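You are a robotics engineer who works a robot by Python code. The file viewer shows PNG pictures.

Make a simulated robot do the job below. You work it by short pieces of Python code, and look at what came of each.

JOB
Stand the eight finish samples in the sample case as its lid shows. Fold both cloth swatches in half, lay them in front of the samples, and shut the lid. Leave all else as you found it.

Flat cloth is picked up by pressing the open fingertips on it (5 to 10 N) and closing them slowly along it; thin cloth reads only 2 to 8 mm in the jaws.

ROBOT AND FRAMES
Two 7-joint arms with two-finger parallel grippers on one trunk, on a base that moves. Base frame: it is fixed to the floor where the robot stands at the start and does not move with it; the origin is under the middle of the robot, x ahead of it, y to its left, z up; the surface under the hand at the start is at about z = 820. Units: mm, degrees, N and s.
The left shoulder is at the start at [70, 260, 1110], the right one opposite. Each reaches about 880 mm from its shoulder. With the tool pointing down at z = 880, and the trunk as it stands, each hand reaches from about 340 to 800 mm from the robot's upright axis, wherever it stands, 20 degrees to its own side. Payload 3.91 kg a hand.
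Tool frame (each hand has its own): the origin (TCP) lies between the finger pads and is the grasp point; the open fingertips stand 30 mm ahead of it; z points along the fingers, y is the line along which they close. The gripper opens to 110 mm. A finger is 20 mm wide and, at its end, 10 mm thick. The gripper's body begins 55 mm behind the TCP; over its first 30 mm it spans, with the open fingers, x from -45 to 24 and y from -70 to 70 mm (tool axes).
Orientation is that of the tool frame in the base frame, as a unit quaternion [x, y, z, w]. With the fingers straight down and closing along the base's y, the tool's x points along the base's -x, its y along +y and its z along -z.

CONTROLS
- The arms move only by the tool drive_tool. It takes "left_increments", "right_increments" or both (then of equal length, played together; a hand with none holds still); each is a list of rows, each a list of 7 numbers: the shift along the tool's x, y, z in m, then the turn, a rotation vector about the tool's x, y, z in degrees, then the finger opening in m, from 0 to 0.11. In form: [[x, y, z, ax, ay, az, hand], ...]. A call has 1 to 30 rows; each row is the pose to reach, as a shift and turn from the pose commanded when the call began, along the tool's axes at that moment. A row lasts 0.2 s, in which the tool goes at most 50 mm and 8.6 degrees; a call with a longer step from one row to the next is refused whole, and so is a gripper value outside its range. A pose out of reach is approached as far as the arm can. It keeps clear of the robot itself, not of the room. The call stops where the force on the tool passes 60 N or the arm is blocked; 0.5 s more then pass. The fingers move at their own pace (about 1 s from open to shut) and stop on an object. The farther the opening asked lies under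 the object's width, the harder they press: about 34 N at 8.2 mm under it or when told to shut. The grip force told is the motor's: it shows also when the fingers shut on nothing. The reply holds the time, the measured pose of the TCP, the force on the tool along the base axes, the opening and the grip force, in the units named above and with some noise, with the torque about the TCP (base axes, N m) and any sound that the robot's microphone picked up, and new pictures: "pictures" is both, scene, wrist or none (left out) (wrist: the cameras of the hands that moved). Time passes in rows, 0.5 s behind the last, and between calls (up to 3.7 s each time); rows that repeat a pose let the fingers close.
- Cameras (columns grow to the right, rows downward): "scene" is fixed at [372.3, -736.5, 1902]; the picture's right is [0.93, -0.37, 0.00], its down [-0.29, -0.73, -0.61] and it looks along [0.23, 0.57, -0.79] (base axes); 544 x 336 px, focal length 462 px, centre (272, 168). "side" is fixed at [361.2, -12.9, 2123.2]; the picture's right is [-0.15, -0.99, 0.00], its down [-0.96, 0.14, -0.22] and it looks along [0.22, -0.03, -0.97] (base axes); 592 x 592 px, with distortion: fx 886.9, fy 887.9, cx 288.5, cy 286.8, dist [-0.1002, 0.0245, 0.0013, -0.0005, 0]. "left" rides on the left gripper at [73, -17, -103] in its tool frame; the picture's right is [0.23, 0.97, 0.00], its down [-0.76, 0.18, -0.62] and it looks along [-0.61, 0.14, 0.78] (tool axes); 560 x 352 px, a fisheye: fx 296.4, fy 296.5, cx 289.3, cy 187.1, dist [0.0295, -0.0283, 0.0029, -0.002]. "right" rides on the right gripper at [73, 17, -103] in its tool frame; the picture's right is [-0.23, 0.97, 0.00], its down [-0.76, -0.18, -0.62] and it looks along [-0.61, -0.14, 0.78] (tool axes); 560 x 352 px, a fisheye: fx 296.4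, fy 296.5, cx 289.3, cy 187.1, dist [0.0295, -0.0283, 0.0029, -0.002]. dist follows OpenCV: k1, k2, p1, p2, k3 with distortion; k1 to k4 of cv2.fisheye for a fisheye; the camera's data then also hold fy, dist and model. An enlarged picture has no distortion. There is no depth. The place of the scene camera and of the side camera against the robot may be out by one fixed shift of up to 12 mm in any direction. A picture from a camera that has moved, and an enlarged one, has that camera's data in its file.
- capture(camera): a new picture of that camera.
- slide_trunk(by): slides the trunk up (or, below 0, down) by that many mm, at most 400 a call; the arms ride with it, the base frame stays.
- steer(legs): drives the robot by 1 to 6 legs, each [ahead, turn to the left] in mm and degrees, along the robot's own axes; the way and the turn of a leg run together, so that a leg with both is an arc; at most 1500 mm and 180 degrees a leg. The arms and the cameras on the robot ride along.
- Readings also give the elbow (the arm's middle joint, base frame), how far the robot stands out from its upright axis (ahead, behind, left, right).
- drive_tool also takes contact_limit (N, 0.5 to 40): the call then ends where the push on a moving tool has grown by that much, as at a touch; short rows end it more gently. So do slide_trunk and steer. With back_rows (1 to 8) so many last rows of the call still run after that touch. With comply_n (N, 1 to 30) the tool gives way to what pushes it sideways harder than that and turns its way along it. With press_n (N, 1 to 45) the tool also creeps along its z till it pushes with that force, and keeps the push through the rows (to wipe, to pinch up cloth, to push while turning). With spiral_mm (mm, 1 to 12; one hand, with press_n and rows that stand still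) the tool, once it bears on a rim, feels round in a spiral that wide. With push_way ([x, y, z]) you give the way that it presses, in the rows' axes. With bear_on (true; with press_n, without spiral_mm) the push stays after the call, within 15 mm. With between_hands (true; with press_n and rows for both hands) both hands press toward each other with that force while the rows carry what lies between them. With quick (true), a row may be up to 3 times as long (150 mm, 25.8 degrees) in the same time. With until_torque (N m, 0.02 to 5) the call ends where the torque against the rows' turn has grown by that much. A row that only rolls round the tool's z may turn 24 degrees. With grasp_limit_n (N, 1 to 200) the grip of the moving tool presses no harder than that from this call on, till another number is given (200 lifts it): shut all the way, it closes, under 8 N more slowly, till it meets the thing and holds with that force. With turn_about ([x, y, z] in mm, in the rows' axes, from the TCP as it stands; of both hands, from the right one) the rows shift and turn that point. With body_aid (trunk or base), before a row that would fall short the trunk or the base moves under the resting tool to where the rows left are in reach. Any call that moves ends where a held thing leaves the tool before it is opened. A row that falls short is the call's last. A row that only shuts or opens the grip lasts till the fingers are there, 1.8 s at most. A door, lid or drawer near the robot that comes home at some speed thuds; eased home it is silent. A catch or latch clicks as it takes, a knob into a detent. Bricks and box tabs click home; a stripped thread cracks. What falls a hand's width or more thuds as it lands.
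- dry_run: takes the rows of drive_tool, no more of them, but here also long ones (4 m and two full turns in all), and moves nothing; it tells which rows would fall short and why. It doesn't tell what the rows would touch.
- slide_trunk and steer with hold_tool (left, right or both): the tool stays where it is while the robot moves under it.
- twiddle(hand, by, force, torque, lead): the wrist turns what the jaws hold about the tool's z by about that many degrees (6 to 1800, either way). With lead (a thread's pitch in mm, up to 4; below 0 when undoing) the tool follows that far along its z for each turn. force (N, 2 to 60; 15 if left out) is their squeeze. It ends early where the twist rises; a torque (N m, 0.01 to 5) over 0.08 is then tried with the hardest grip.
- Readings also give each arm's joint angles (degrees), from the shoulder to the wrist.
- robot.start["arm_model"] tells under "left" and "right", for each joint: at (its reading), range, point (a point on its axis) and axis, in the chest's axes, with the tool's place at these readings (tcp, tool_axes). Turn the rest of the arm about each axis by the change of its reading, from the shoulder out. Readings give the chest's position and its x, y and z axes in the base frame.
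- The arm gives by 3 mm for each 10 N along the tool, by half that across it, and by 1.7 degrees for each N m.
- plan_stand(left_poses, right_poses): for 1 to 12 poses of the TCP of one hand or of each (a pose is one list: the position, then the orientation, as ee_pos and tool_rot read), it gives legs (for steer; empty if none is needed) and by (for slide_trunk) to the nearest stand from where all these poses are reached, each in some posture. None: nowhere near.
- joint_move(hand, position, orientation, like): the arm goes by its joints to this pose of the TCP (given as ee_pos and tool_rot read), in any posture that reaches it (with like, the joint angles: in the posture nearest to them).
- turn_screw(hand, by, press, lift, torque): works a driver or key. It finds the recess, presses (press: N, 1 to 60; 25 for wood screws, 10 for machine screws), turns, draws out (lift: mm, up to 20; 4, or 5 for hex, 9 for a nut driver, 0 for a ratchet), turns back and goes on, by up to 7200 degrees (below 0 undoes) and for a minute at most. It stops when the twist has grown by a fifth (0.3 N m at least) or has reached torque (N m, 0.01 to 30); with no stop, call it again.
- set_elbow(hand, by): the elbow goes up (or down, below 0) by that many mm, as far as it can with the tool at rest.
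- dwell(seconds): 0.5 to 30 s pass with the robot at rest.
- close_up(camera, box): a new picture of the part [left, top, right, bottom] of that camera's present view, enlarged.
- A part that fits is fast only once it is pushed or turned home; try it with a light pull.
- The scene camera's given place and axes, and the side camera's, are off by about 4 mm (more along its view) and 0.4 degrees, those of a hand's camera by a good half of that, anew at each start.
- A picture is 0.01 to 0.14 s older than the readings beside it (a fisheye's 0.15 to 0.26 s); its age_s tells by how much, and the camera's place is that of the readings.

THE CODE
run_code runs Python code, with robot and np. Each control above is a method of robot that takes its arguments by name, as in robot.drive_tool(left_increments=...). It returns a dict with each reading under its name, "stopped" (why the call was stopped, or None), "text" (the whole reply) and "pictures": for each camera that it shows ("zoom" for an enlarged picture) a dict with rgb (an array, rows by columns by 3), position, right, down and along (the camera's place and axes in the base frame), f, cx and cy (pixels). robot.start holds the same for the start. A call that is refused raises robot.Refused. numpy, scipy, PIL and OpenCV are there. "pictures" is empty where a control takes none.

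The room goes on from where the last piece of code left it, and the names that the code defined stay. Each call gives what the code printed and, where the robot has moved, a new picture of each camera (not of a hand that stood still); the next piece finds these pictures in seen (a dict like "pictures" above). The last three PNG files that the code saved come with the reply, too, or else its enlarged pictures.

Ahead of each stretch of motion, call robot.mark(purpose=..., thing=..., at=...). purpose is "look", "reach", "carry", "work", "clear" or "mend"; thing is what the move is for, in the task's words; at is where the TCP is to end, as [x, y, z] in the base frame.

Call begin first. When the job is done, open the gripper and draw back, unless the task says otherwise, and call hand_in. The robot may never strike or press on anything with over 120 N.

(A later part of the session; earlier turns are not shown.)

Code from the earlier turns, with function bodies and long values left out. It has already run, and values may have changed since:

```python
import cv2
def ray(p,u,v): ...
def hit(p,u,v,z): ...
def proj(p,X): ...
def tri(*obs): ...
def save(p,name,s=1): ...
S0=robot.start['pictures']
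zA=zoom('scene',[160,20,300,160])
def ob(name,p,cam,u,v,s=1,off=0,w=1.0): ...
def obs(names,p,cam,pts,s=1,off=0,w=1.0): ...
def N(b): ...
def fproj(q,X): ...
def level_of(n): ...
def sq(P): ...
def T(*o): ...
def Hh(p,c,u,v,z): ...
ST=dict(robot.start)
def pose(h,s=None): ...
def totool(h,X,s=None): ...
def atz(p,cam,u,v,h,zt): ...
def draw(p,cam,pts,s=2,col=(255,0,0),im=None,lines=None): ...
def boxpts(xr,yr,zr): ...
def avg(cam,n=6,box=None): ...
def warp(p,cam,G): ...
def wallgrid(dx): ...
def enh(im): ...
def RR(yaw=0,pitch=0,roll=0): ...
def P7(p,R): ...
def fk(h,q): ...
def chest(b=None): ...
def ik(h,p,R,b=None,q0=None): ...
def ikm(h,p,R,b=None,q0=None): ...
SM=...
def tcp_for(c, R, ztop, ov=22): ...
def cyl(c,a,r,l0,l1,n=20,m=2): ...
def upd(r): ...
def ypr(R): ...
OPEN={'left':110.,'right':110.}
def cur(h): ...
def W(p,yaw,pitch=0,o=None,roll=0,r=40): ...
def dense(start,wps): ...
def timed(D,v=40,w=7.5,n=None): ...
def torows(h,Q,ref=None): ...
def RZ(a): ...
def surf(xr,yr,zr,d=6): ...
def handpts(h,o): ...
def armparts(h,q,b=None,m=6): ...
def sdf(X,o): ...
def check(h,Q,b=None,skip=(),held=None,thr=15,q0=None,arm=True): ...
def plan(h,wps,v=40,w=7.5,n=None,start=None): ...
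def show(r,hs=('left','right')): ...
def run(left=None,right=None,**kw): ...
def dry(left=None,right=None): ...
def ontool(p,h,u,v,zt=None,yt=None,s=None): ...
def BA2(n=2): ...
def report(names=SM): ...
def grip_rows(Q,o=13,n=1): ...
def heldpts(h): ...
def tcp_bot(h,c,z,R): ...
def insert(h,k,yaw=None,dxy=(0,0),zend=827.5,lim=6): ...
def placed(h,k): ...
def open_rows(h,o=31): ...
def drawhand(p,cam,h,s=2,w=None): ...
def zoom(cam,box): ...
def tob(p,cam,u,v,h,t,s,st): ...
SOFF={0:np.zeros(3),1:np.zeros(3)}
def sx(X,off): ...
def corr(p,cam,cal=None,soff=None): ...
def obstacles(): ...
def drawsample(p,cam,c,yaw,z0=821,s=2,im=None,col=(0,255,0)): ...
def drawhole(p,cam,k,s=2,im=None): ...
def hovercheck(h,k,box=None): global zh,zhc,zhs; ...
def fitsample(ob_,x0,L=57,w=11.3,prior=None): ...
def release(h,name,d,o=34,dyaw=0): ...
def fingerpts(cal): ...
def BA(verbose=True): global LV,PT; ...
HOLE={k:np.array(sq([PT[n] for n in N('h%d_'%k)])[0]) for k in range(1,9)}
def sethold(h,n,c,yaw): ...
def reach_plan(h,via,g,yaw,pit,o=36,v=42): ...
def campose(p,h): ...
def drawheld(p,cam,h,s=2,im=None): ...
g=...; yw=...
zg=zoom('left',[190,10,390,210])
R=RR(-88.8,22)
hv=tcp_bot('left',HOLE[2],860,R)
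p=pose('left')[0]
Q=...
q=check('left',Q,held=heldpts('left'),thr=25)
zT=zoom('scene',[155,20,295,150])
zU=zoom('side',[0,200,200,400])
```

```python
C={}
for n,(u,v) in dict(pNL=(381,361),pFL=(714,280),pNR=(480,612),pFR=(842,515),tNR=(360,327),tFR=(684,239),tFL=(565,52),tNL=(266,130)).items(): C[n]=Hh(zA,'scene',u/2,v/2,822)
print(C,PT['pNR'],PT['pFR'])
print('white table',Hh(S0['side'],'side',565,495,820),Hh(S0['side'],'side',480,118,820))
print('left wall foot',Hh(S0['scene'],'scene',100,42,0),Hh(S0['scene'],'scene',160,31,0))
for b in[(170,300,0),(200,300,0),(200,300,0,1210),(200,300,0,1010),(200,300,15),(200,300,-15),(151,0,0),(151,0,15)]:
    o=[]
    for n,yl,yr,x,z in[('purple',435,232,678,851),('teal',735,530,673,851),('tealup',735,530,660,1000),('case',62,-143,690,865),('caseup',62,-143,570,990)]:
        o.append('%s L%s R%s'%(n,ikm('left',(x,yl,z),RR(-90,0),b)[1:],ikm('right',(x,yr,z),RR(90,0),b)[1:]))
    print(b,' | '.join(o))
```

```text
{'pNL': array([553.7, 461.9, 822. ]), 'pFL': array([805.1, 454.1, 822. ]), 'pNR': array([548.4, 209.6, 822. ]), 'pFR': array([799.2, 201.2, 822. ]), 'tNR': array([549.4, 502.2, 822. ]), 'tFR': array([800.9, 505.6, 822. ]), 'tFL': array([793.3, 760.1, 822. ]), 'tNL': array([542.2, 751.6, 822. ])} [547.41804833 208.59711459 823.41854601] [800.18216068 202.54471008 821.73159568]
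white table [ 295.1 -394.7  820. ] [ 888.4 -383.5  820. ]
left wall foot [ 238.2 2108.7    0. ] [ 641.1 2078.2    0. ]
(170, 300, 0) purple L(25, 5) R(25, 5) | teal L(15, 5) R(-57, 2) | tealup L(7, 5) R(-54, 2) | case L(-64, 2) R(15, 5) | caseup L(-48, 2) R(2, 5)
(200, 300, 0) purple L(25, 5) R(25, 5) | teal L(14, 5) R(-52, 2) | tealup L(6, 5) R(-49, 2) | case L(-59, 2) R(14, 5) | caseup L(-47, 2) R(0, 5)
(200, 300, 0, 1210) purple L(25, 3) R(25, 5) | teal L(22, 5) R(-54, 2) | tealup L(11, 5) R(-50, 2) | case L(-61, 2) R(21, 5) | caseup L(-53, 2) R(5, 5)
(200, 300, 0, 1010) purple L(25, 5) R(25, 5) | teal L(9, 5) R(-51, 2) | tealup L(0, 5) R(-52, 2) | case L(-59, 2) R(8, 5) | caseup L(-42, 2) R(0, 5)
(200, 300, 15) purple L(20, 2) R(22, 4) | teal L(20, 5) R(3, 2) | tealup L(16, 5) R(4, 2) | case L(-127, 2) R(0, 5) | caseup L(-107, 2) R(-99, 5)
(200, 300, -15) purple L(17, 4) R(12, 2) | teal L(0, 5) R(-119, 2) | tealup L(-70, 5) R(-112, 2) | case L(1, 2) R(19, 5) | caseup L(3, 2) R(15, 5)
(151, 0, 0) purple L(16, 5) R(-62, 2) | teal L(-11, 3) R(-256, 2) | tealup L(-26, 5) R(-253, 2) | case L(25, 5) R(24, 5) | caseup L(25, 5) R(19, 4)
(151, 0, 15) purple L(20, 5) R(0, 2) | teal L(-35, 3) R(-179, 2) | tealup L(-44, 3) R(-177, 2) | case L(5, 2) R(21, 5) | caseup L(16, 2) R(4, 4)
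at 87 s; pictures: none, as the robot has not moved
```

```python
placed('left',2)
BX,BY=190,300
PP={'left':np.array([678.8,434,852.]),'right':np.array([674.3,229,852.])}
YW={'left':-91.3,'right':88.7}
d=np.array([151-BX,-BY,0])
a=open_rows('left',34);p=a[:3]
QL=np.vstack([a,plan('left',[W(p+[-8,0,56],-89,20,34,r=25),W(PP['left']+d+[0,0,103],YW['left'],0,60)],start=a,v=34)])
QR=plan('right',[W(PP['right']+d+[0,0,103],YW['right'],0,60)],n=len(QL))
ql=check('left',QL,thr=15);qr=check('right',QR,thr=15);dry(QL,QR);print(QL[-1],QR[-1])
th=np.degrees(np.arctan2(BY,BX-151));dist=np.hypot(BY,BX-151);print(th,dist)
O=obstacles();res={}
for b in [(151,0,t) for t in np.linspace(0,th,12)]+[(151+(BX-151)*s,BY*s,th) for s in np.linspace(0,1,6)]+[(BX,BY,t) for t in np.linspace(th,0,12)]:
    for h,q in(('left',ql),('right',qr)):
        c,Cm=chest(b);p,R,pts,ax=fk(h,q);parts=armparts(h,q,b);parts.update({k:v@(Cm@R).T+Cm@p+c for k,v in handpts(h,60).items()})
        parts['elbow']=cyl(Cm@pts[3]+c,Cm@ax[3],65,-70,70)
        for k,X in parts.items():
            for n,o in O.items():
                s=sdf(X,o).min()
                if s<80 and s<res.get((h,k,n),999): res[(h,k,n)]=round(float(s))
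print(res)
for hd in(-18,-22,-26): print(hd,[(ikm('left',(x,62,z),RR(-89,0),(BX,BY,hd))[1:],ikm('right',(x,-143,z),RR(91,0),(BX,BY,hd))[1:]) for x,z in[(700,865),(560,990),(700,990),(580,865)]])
for hd in(18,22,26): print(hd,[(ikm('left',(x,731,z),RR(-89,0),(BX,BY,hd))[1:],ikm('right',(x,528,z),RR(91,0),(BX,BY,hd))[1:]) for x,z in[(672,851),(660,1000)]])
```

```text
left rows 8 joint margin (25, 5, 4) near: {('tip', 'caseB'): (4.3, 0), ('tip', 'rack'): (4.6, 0), ('tip', 'lidB'): (14.7, 0), ('tip', 'white'): (14.6, 0), ('tip', 'yellow'): (4.3, 1), ('finger', 'white'): (11.5, 0), ('finger', 'yellow'): (5.8, 0), ('body', 'lidL'): (5.2, 0)}
right rows 8 joint margin (22, 5, 0) near: {}
every row is in reach
[639.8 134.  955.  -91.3   0.    0.   60. ] [635.3 -71.  955.   88.7   0.    0.   60. ]
82.59308787150478 302.52437918290155
{('left', 'tip', 'caseL'): 69, ('left', 'tip', 'white'): 63, ('left', 'tip', 'yellow'): 80, ('left', 'finger', 'white'): 80, ('right', 'tip', 'caseF'): 75, ('right', 'tip', 'brown'): 63, ('right', 'tip', 'gray'): 70, ('right', 'tip', 'green'): 69, ('right', 'tip', 'red'): 65, ('right', 'tip', 'yellow'): 65, ('right', 'finger', 'brown'): 80, ('right', 'tip', 'white'): 70, ('right', 'tip', 'caseL'): 69}
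-18 [((5, 2), (20, 5)), ((6, 2), (16, 5)), ((4, 2), (15, 3)), ((5, 2), (20, 5))]
-22 [((12, 2), (20, 5)), ((11, 2), (18, 5)), ((11, 2), (14, 3)), ((10, 2), (21, 5))]
-26 [((18, 2), (19, 3)), ((15, 2), (20, 3)), ((17, 2), (13, 3)), ((14, 2), (22, 5))]
18 [((21, 5), (8, 2)), ((16, 3), (8, 2))]
22 [((21, 5), (13, 2)), ((17, 3), (13, 2))]
26 [((21, 3), (19, 2)), ((17, 3), (19, 2))]
at 87 s; pictures: scene, side
```

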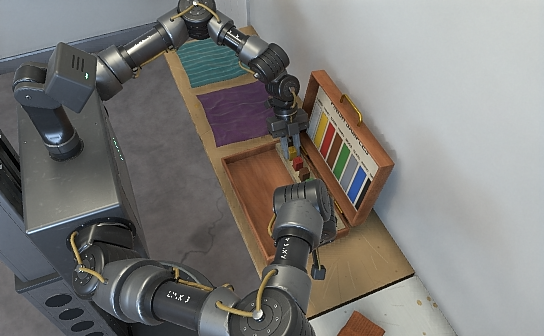

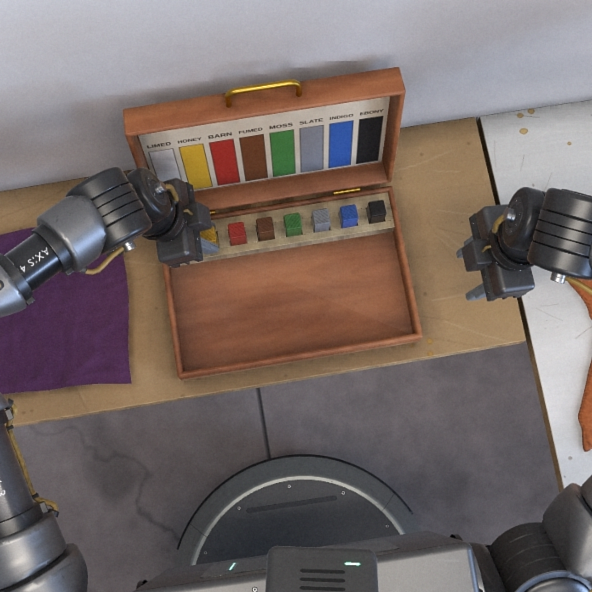

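```python
robot.mark(purpose='clear',thing='honey finish sample',at=[float(v) for v in QL[-1,:3]])
r=run(QL,QR)
zr=zoom('side',[140,120,410,290]);save(zr,'a.png',1.5)
zr2=zoom('scene',[240,100,370,240]);save(zr2,'b.png',2)
```

```text
t 88.8 stopped: None
  left [639.4, 134.2, 954.2] [-91.    0.3   0.3] F [0.2, 0.0, 0.1] w 60.0 gf 0.1 q [120.7, 18.2, -113.9, 109.9, -66.9, 22.5, 89.3]
  right [634.8, -71.3, 954.5] [88.9  0.  -0.3] F [0.2, -0.8, 0.0] w 58.8 gf 0.1 q [118.0, 9.5, -108.8, 104.4, -69.7, 23.1, 95.5]
  ["left joints allow a turn about the tool's z of: [270.0, -80.0]", "right joints allow a turn about the tool's z of: [80.0, -280.0]"]
at 89 s; pictures: scene, right, left, side, a.png, b.png
```

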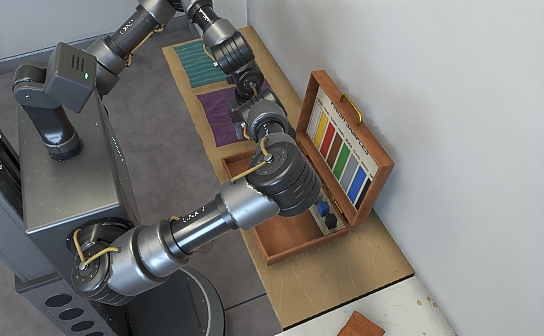

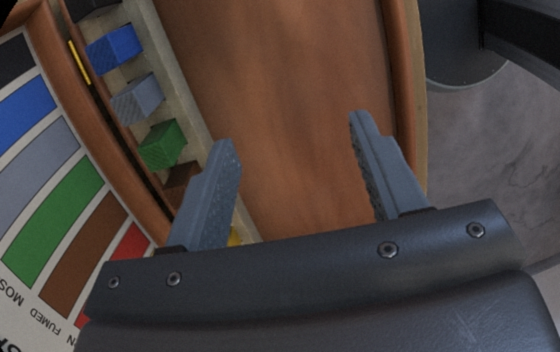

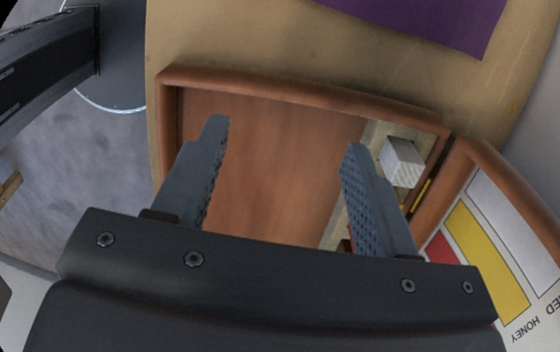

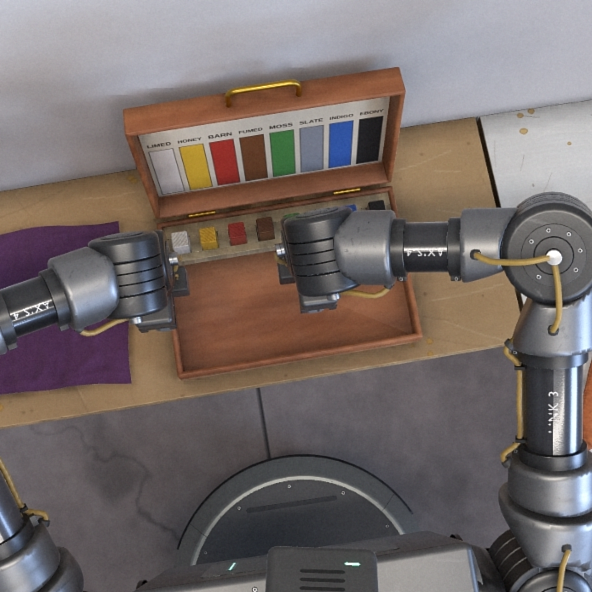

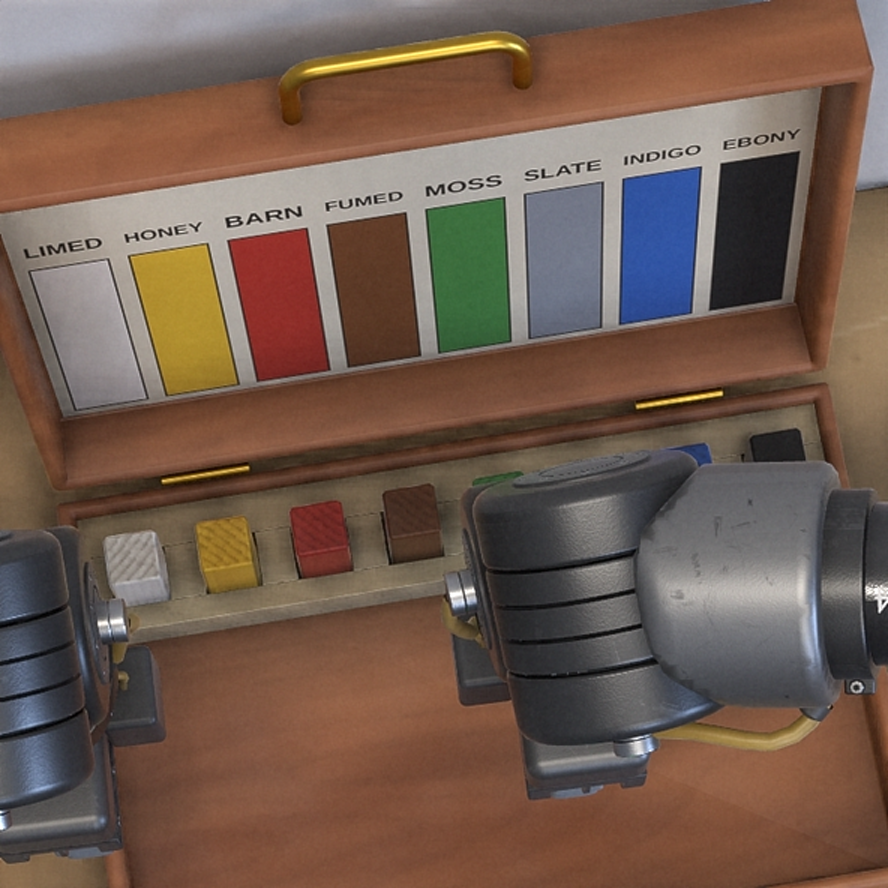

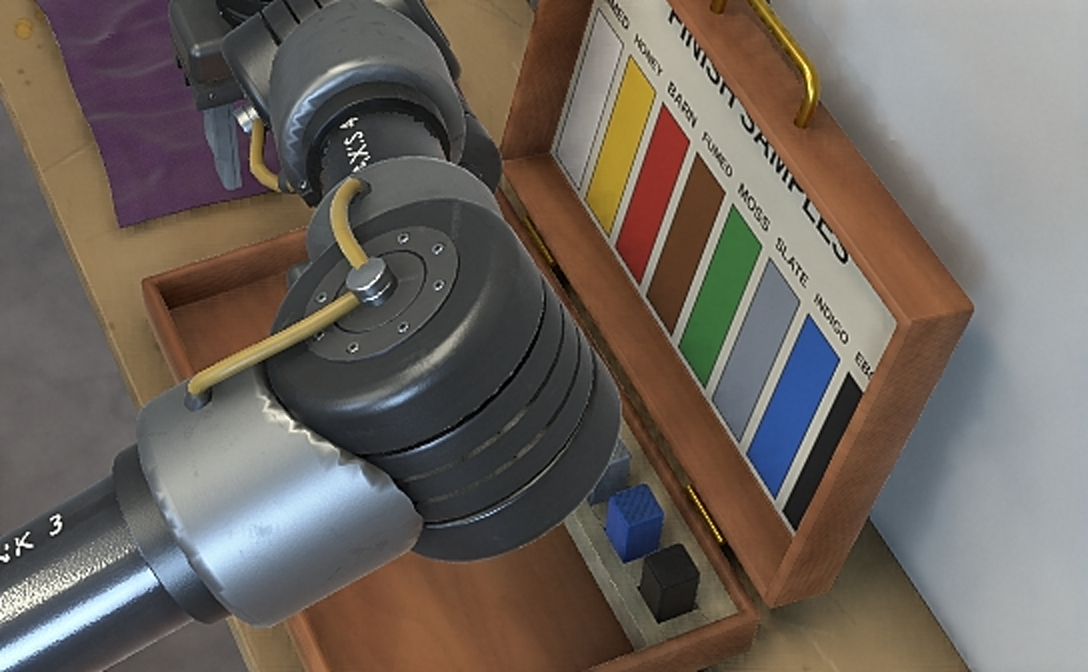

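```python
print(ST['right_elbow'],ST['left_elbow'])
for h in('left','right'):
    e=np.array(ST[h+'_elbow']);print(np.hypot(e[0]-151,e[1]))
robot.mark(purpose='reach',thing='purple cloth swatch',at=[676,331,852])
r=upd(robot.steer(legs=[[0,82.6],[302.5,0],[0,-82.6]]));show(r);print(r['robot x, y, heading'],r['chest position'],r['chest axes'])
```

```text
[560.0, -295.0, 1278.0] [545.0, 351.0, 1286.0]
527.6712992005534
504.28761634606894
t 98.4 stopped: None
  left [674.6, 432.7, 954.8] [-91.3   0.2   0. ] F [0.1, -0.3, -0.1] w 60.0 gf 0.1 q [120.7, 18.0, -113.9, 109.4, -67.2, 23.0, 89.0]
  right [669.1, 228.0, 954.7] [88.4 -0.2 -0.2] F [0.0, -0.6, 0.3] w 58.8 gf 0.0 q [118.3, 9.2, -109.3, 104.2, -69.3, 23.5, 95.7]
[186.0, 301.4, -0.4] [186.1, 300.4, 1108.9] [[1.0, -0.006, -0.0002], [0.006, 1.0, 0.0003], [0.0002, -0.0003, 1.0]]
at 98 s; pictures: scene, right, left, side
```

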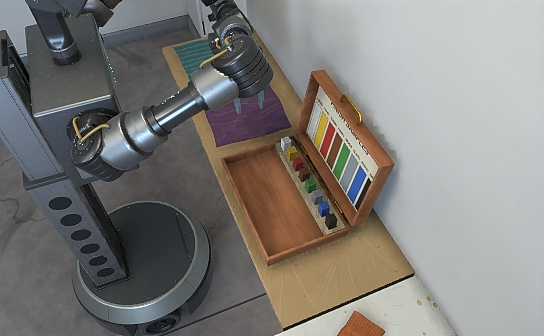

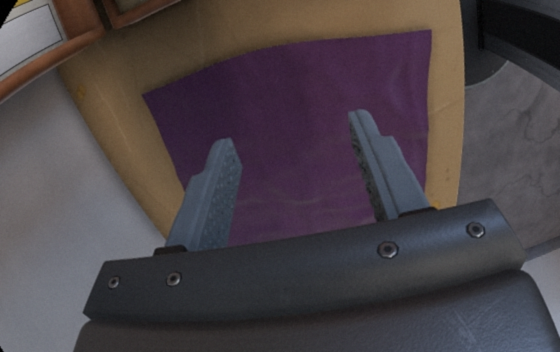

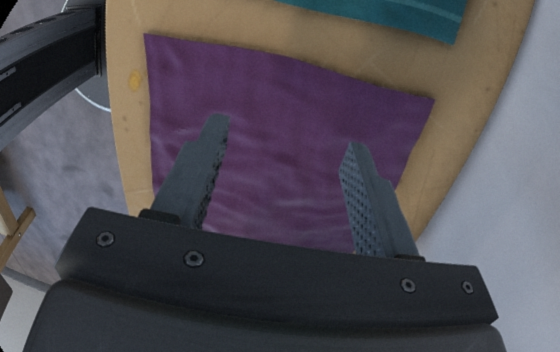

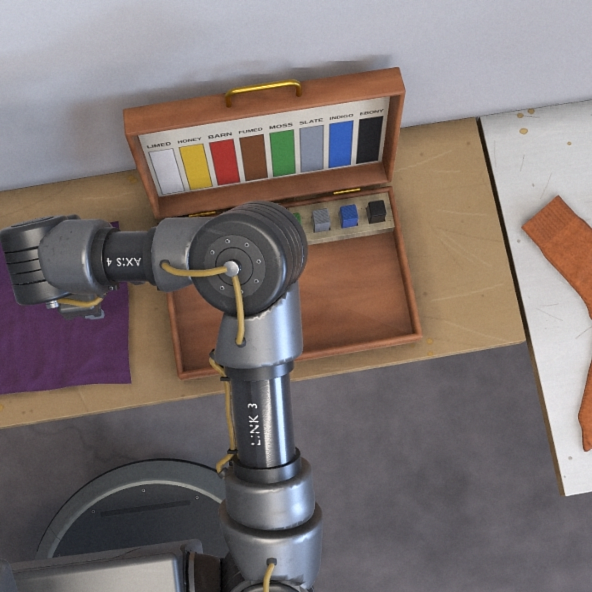

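```python
STAND=2;SOFF[2]=np.zeros(3)
def ortho(p,cam,xr,yr,z,s=2,grid=True):
    y,x=np.meshgrid(np.arange(yr[1],yr[0],-1/s),np.arange(xr[1],xr[0],-1/s));G=np.stack([x,y,np.full_like(x,z)],-1)
    q=corr(p,cam);uv=proj(q,G.reshape(-1,3)).reshape(*x.shape,2).astype(np.float32)-(0 if p.get('model') else 0.5)
    uv[((G-q['position'])@q['along'])<=0]=-10
    im=cv2.remap(p['rgb'].astype(np.uint8),uv[...,0],uv[...,1],cv2.INTER_CUBIC)
    if grid:
        for X in range(int(np.ceil(xr[0]/50))*50,int(xr[1]),50):
            v=int((xr[1]-X)*s);cv2.line(im,(0,v),(12,v),(255,255,0),1);cv2.putText(im,str(X),(14,v+4),0,0.4,(255,255,0))
            for Y in range(int(np.ceil(yr[0]/50))*50,int(yr[1]),50): cv2.drawMarker(im,(int((yr[1]-Y)*s),v),(255,255,0),cv2.MARKER_CROSS,6)
        for Y in range(int(np.ceil(yr[0]/50))*50,int(yr[1]),50): cv2.putText(im,str(Y),(int((yr[1]-Y)*s)-12,12),0,0.4,(255,255,0))
    return im
pl=seen['left'];pr=seen['right']
zl=zoom('left',[120,0,480,200]);zr=zoom('right',[120,0,460,200]);save(np.hstack([zl['rgb'],zr['rgb']]),'b.png',1.6)
save(np.hstack([ortho(pl,'left',(500,860),(300,600),822),ortho(pr,'right',(500,860),(100,400),822)]),'a.png')
print('L',[Hh(pl,'left',u,v,822) for u,v in[(144,33),(434,99),(455,44)]],'R',[Hh(pr,'right',u,v,822) for u,v in[(431,30),(142,94)]])
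```

```text
L [array([552.6, 455.8, 822. ]), array([805.5, 448.8, 822. ]), array([804. , 502.5, 822. ])] R [array([548.3, 208.8, 822. ]), array([801.1, 200.4, 822. ])]
at 98 s; pictures: b.png, a.png
```

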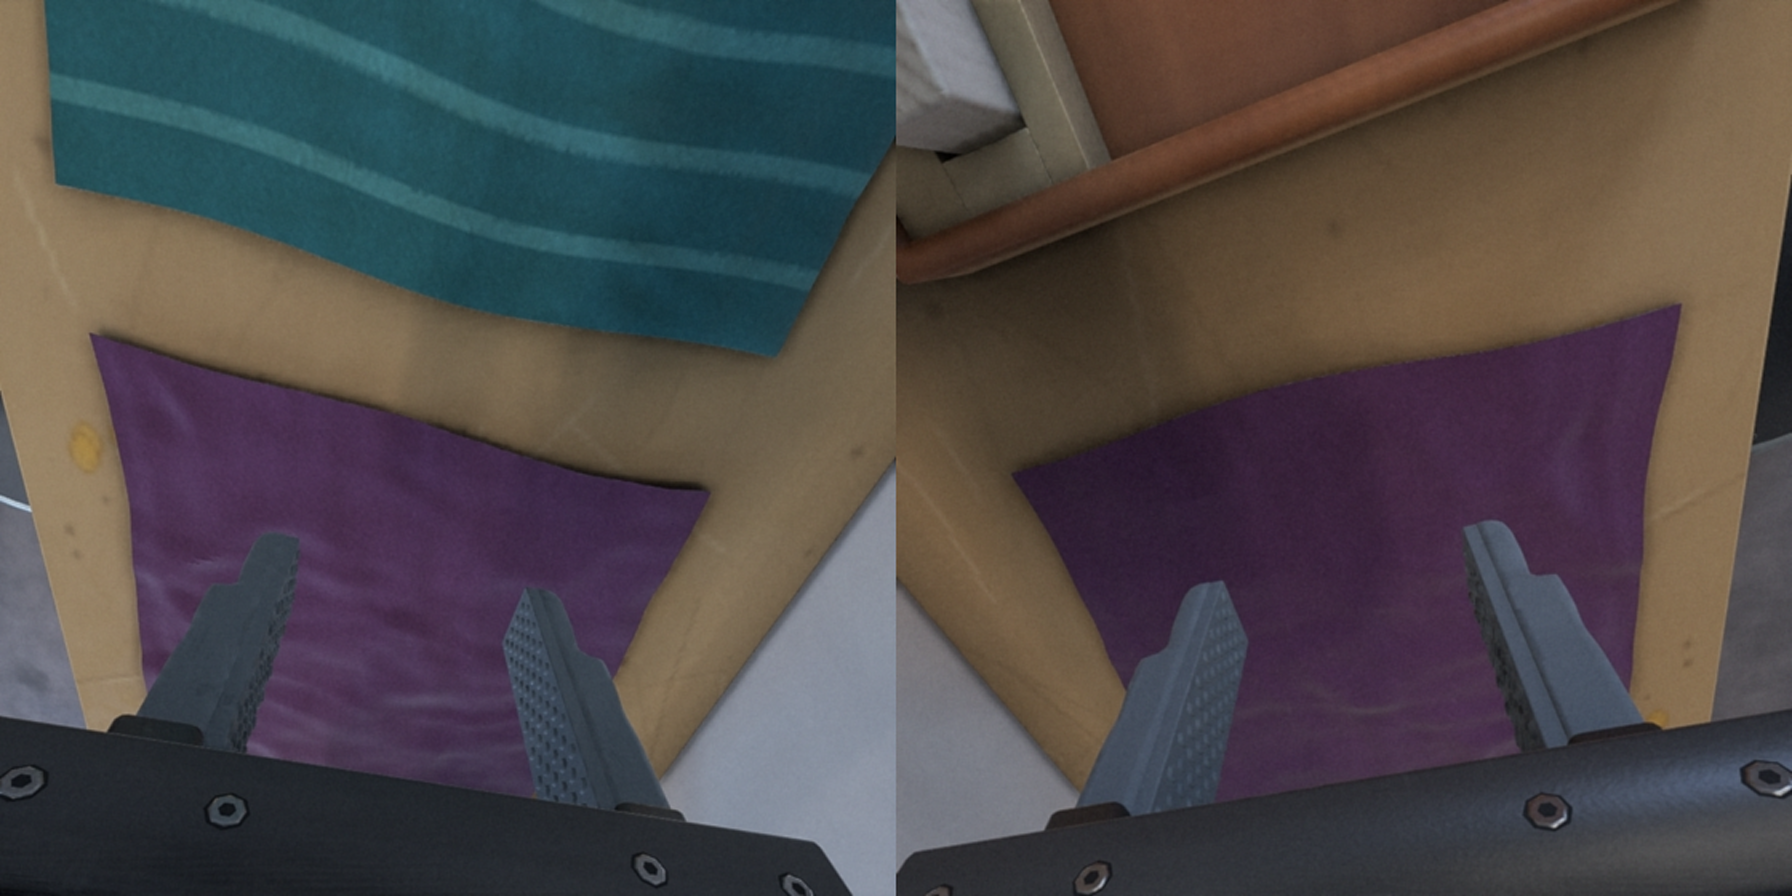

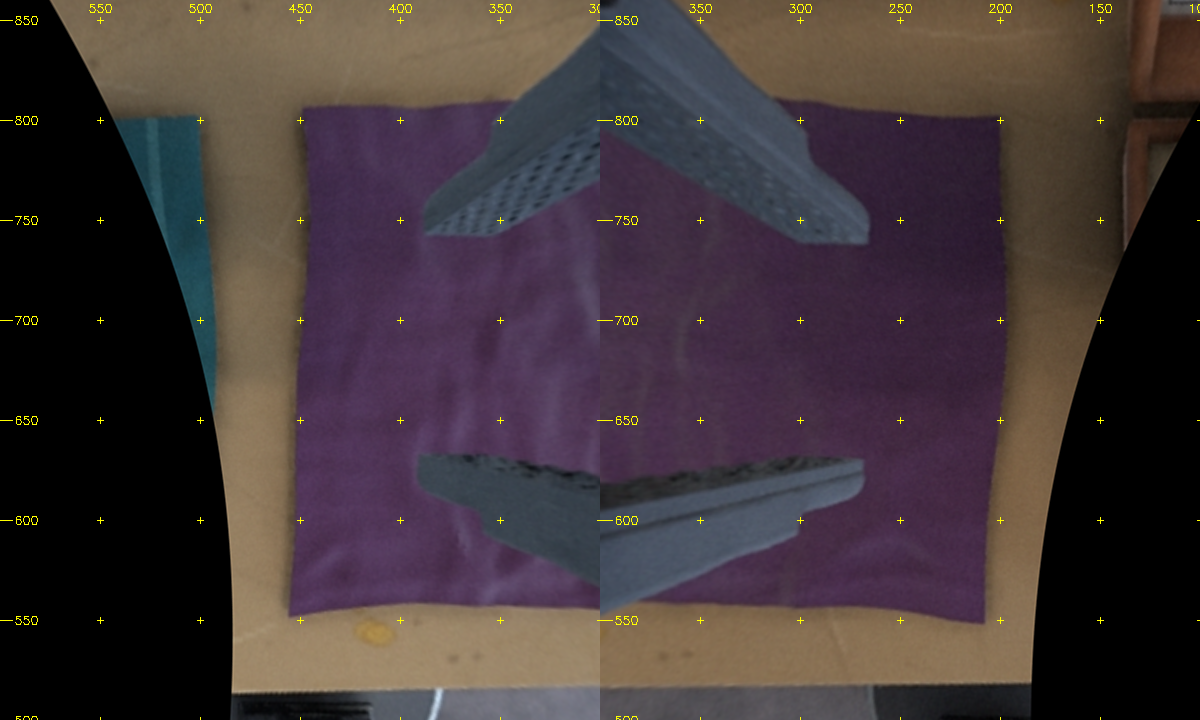

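```python
PP={'left':np.array([681.,427,855.5]),'right':np.array([677.5,223,855.5])}
YW={'left':-91.0,'right':89.0}
robot.mark(purpose='reach',thing='purple cloth swatch',at=[679,325,852])
QQ={h:plan(h,[W(PP[h]+[0,0,30],YW[h],0,60,r=15),W(PP[h],YW[h],0,60)],n=6) for h in PP}
r=run(QQ['left'],QQ['right'])
def pinch(o0=60,F=7):
    ops=[o0,o0,o0,o0]+list(np.linspace(o0,13,9)[1:])+[0,0]
    rows=[[0,0,0,0,0,0,o/1000] for o in ops]
    r=upd(robot.drive_tool(left_increments=rows,right_increments=rows,press_n=F));OPEN['left']=OPEN['right']=0;show(r);return r
if r['stopped'] is None:
    robot.mark(purpose='work',thing='purple cloth swatch',at=[679,325,850])
    r=pinch()
    zl=zoom('left',[140,10,440,260]);zr=zoom('right',[140,10,440,260]);save(np.hstack([zl['rgb'],zr['rgb']]),'a.png',1.5)
    zq=zoom('scene',[180,60,310,165]);save(zq,'b.png',2)
```

```text
t 100.1 stopped: None
  left [680.9, 427.7, 855.1] [-90.8   0.1  -0.1] F [0.2, -0.3, 0.2] w 60.0 gf 0.0 q [109.4, 15.6, -118.5, 107.0, -62.7, 11.5, 89.0]
  right [677.2, 223.3, 855.2] [89.  -0.2 -0.1] F [-0.4, -0.4, 0.4] w 58.8 gf 0.1 q [107.1, 8.4, -114.1, 102.3, -65.7, 12.0, 93.5]
  ["left joints allow a turn about the tool's z of: [270.0, -80.0]", "right joints allow a turn about the tool's z of: [80.0, -270.0]"]
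t 108.0 stopped: None
  left [680.9, 426.5, 851.6] [-91.1   0.1   0.4] F [2.1, -1.0, 6.8] w 3.6 gf 5.8 q [108.9, 15.4, -118.5, 107.0, -62.7, 10.5, 88.8]
  right [677.3, 224.3, 851.0] [89.1  0.  -0.2] F [0.6, 1.1, 6.9] w 3.6 gf 6.3 q [106.4, 8.5, -114.2, 102.1, -65.5, 11.4, 93.2]
  ["left joints allow a turn about the tool's z of: [270.0, -80.0]", "right joints allow a turn about the tool's z of: [80.0, -270.0]"]
at 108 s; pictures: scene, right, left, side, a.png, b.png
```

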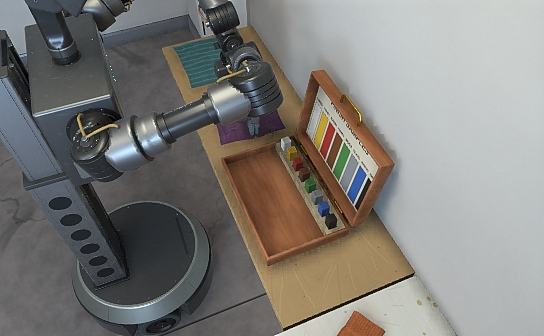

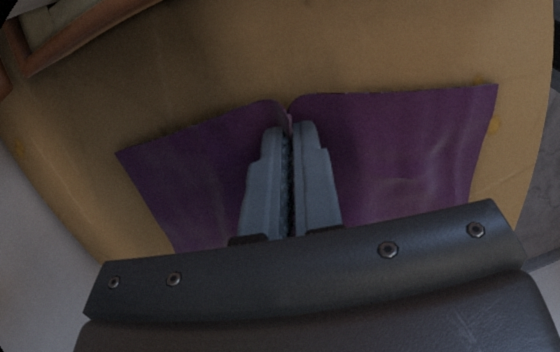

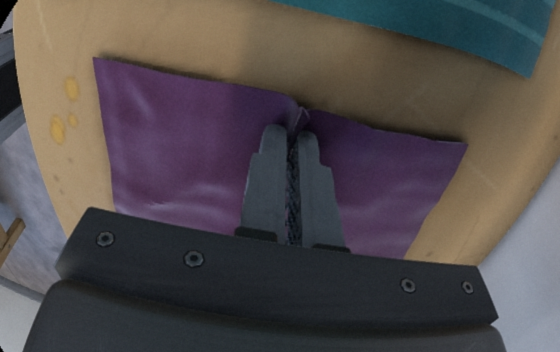

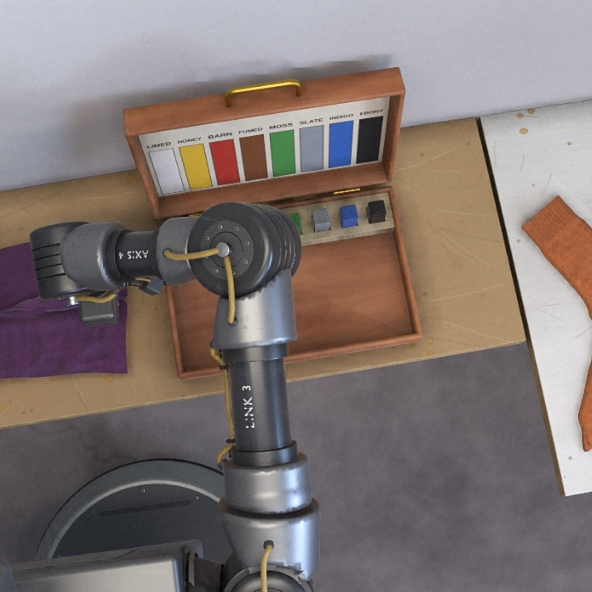

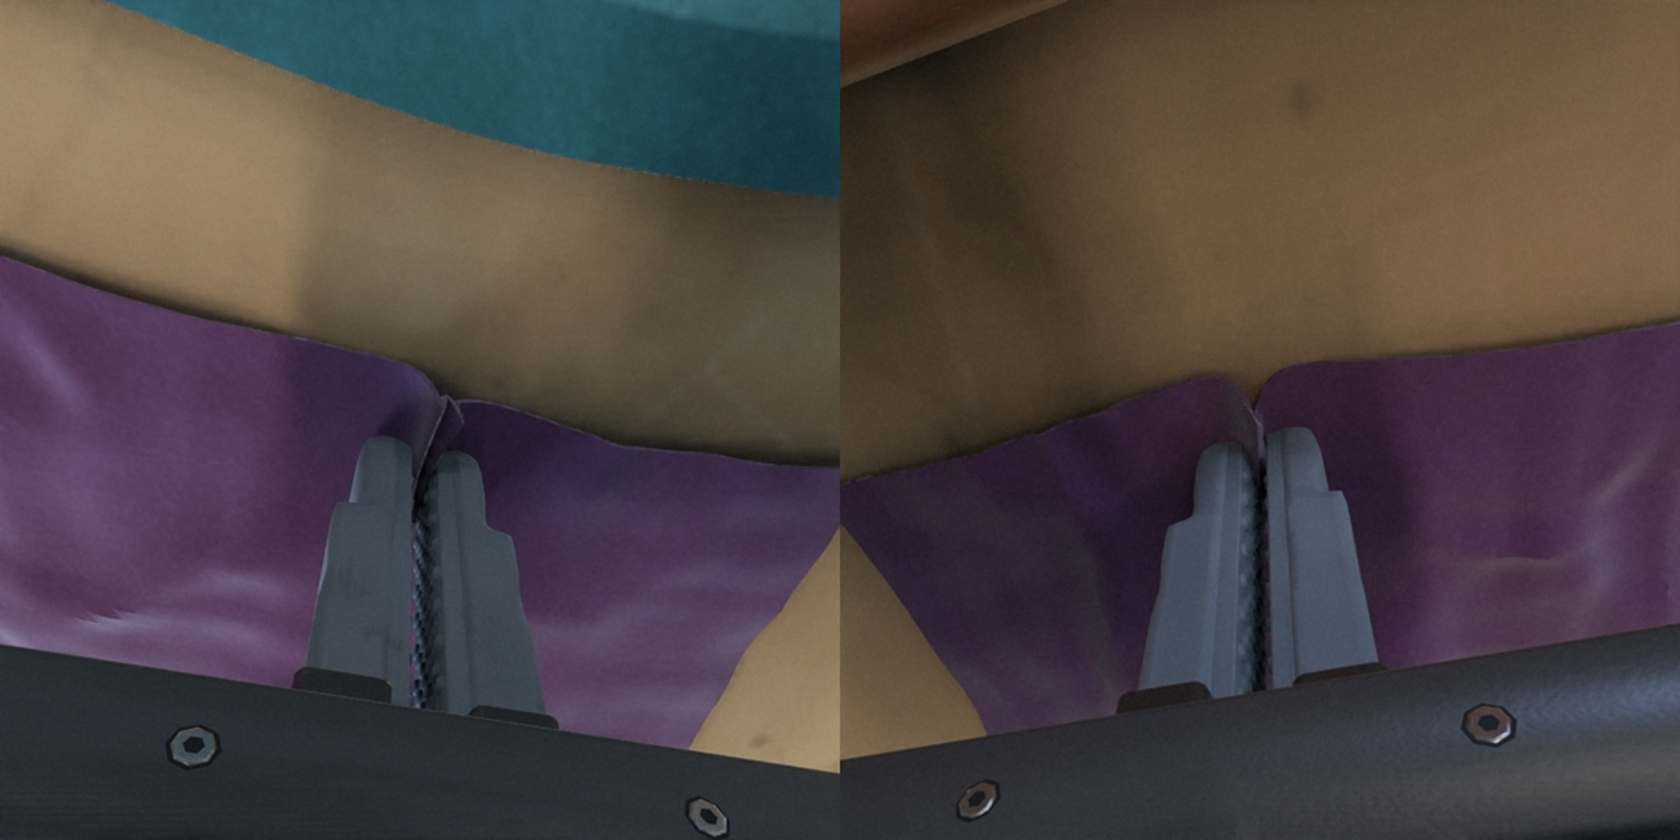

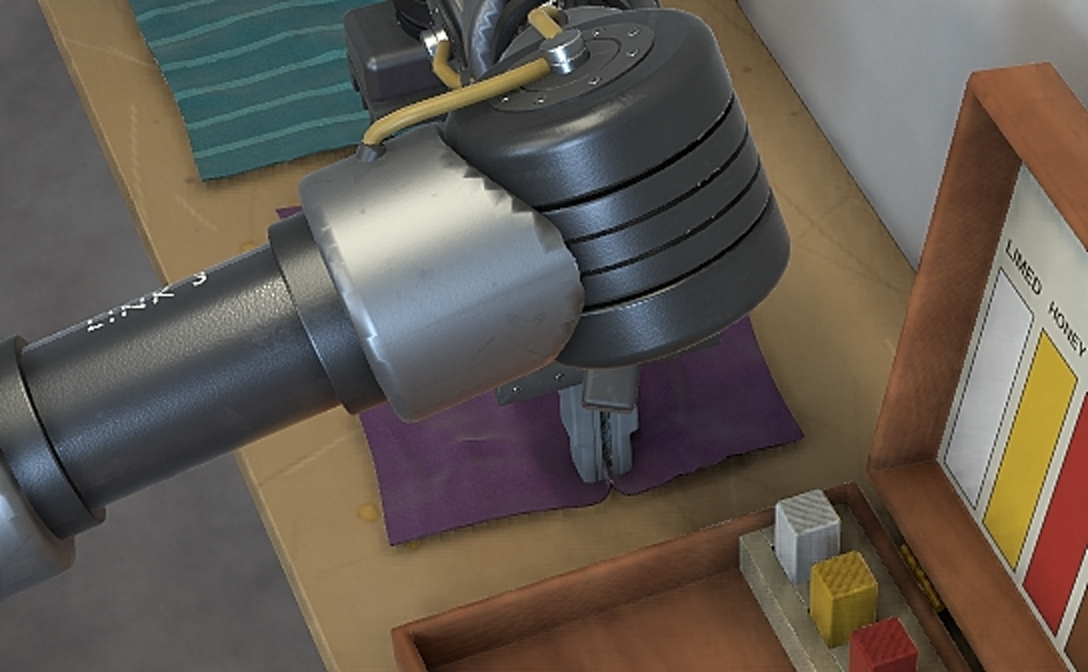

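```python
pl=seen['left'];pr=seen['right']
save(np.hstack([ortho(pl,'left',(500,860),(300,520),822),ortho(pr,'right',(500,860),(130,350),822)]),'a.png',1.3)
print('L',[Hh(pl,'left',u,v,822) for u,v in[(93,57),(467,144)]],'R',[Hh(pr,'right',u,v,822) for u,v in[(498,84),(115,153)]])
zq=zoom('side',[0,220,170,390]);save(zq,'b.png',1.5)
print(r['text'])
```

```text
L [array([578.2, 459.4, 822. ]), array([782. , 450.1, 822. ])] R [array([562.7, 212.7, 822. ]), array([779.8, 204. , 822. ])]
clock: 108.0
left_ee_pos: [680.9, 426.5, 851.6]
left_tool_rot: [0.714, 0.7, 0.002, 0.003]
left_force: [2.1, -1.0, 6.8]
left_mean force: [1.32, -0.79, 6.47]
left_wrist_torque: [0.01, -0.02, 0.0]
left_grip_width: 3.6
left_finger_force: 5.8
left_joint angles: [108.9, 15.4, -118.5, 107.0, -62.7, 10.5, 88.8]
left_elbow: [615.0, 632.0, 1216.0]
right_ee_pos: [677.3, 224.3, 851.0]
right_tool_rot: [-0.702, 0.713, -0.001, 0.001]
right_force: [0.6, 1.1, 6.9]
right_mean force: [0.2, 0.68, 6.46]
right_wrist_torque: [0.06, -0.1, 0.01]
right_grip_width: 3.6
right_finger_force: 6.3
right_joint angles: [106.4, 8.5, -114.2, 102.1, -65.5, 11.4, 93.2]
right_elbow: [621.0, 10.0, 1205.0]
left joints allow a turn about the tool's z of: [270.0, -80.0]
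right joints allow a turn about the tool's z of: [80.0, -270.0]
trunk travel left (down, up): [-619.0, 321.0]
robot x, y, heading: [186.1, 301.4, -0.4]
stands out: [550.0, 280.0, 400.0, 360.0]
chest position: [185.4, 300.7, 1109.6]
chest axes: [[1.0, -0.0057, 0.0006], [0.0057, 1.0, 0.0], [-0.0006, 0.0, 1.0]]
at 108 s; pictures: a.png, b.png
```

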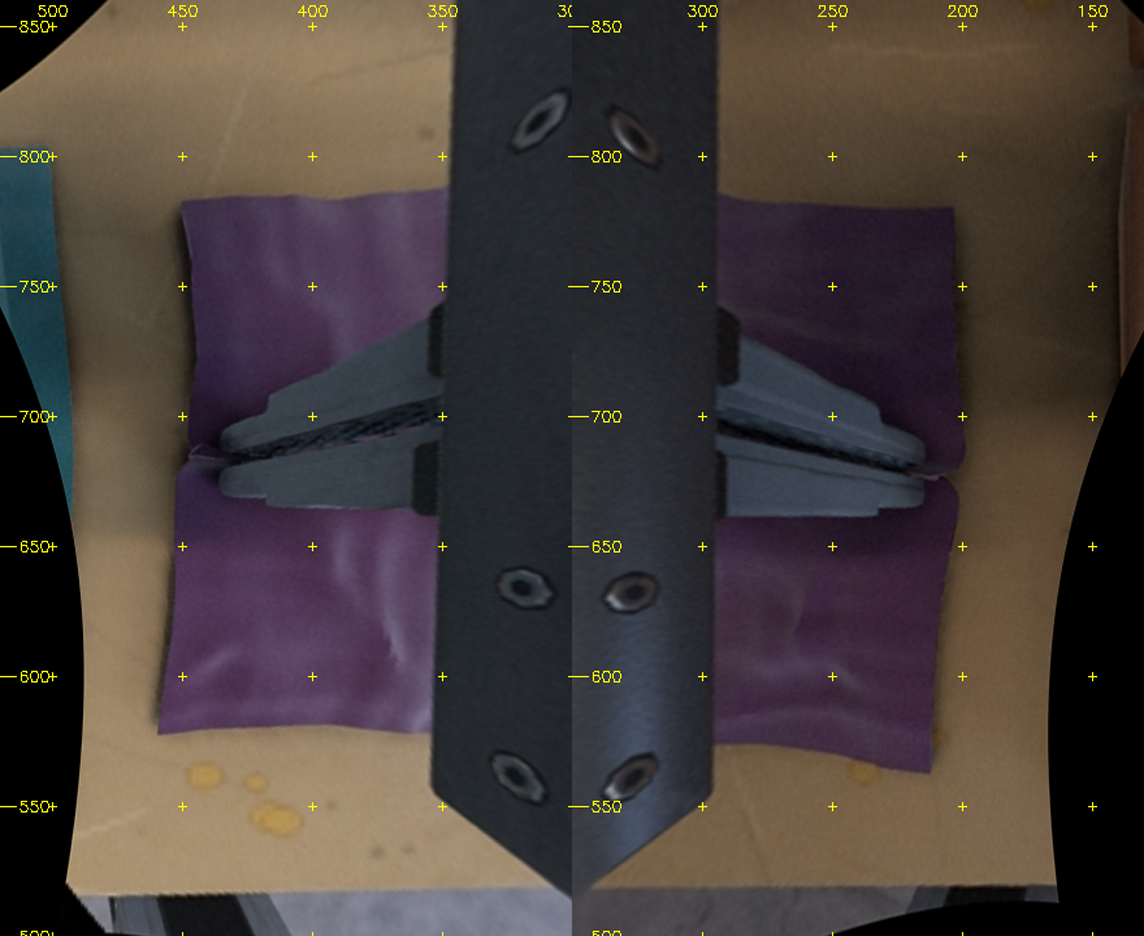

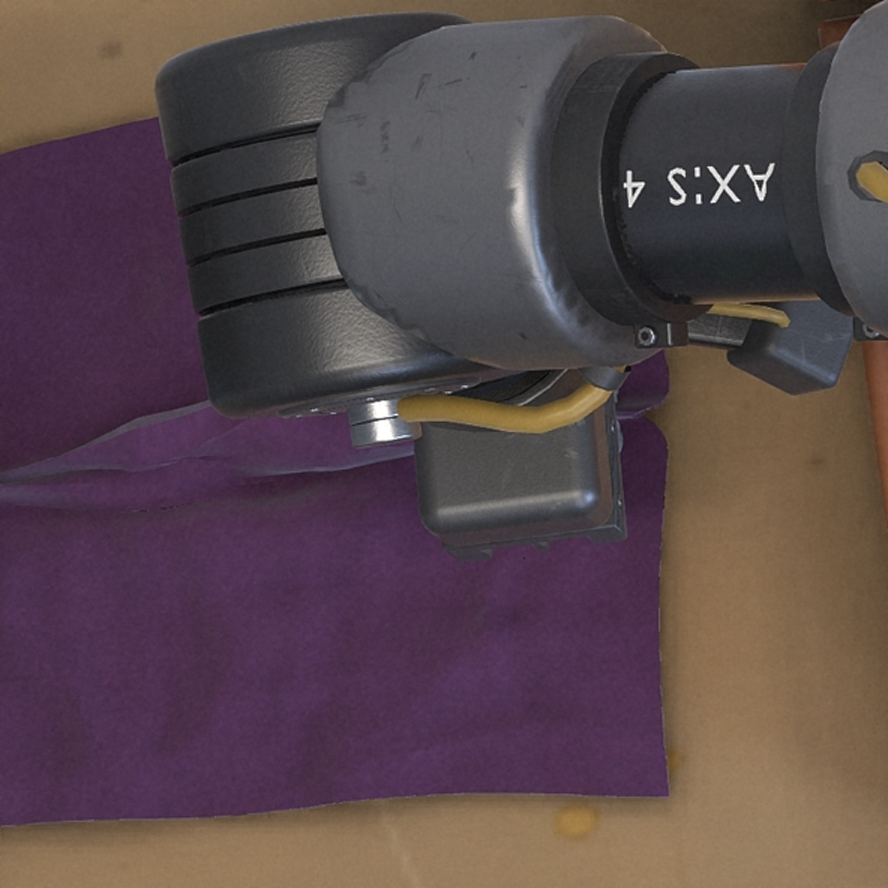

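```python
robot.mark(purpose='work',thing='purple cloth swatch',at=[679,325,1005])
QQ={h:plan(h,[W(pose(h)[0]+[0,0,154],YW[h],0,0)],n=10) for h in PP}
dry(QQ['left'],QQ['right'])
r=run(QQ['left'],QQ['right'])
zl=zoom('left',[140,0,440,260]);zr=zoom('right',[140,0,440,260]);save(np.hstack([zl['rgb'],zr['rgb']]),'a.png',1.5)
zq=zoom('scene',[180,60,310,165]);save(zq,'b.png',2)
```

```text
every row is in reach
t 110.4 stopped: None
  left [681.8, 426.8, 1002.6] [-90.6  -0.2  -0.3] F [-0.1, -0.9, -0.4] w 3.6 gf 5.0 q [125.1, 16.6, -112.3, 104.8, -70.4, 29.8, 86.3]
  right [677.2, 223.6, 1001.9] [89.1  0.2  0. ] F [-0.6, 1.0, 0.1] w 2.2 gf 34.7 q [124.3, 9.6, -110.4, 101.2, -69.2, 30.4, 91.8]
  ["left joints allow a turn about the tool's z of: [270.0, -80.0]", "right joints allow a turn about the tool's z of: [80.0, -280.0]"]
at 112 s; pictures: scene, right, left, side, a.png, b.png
```

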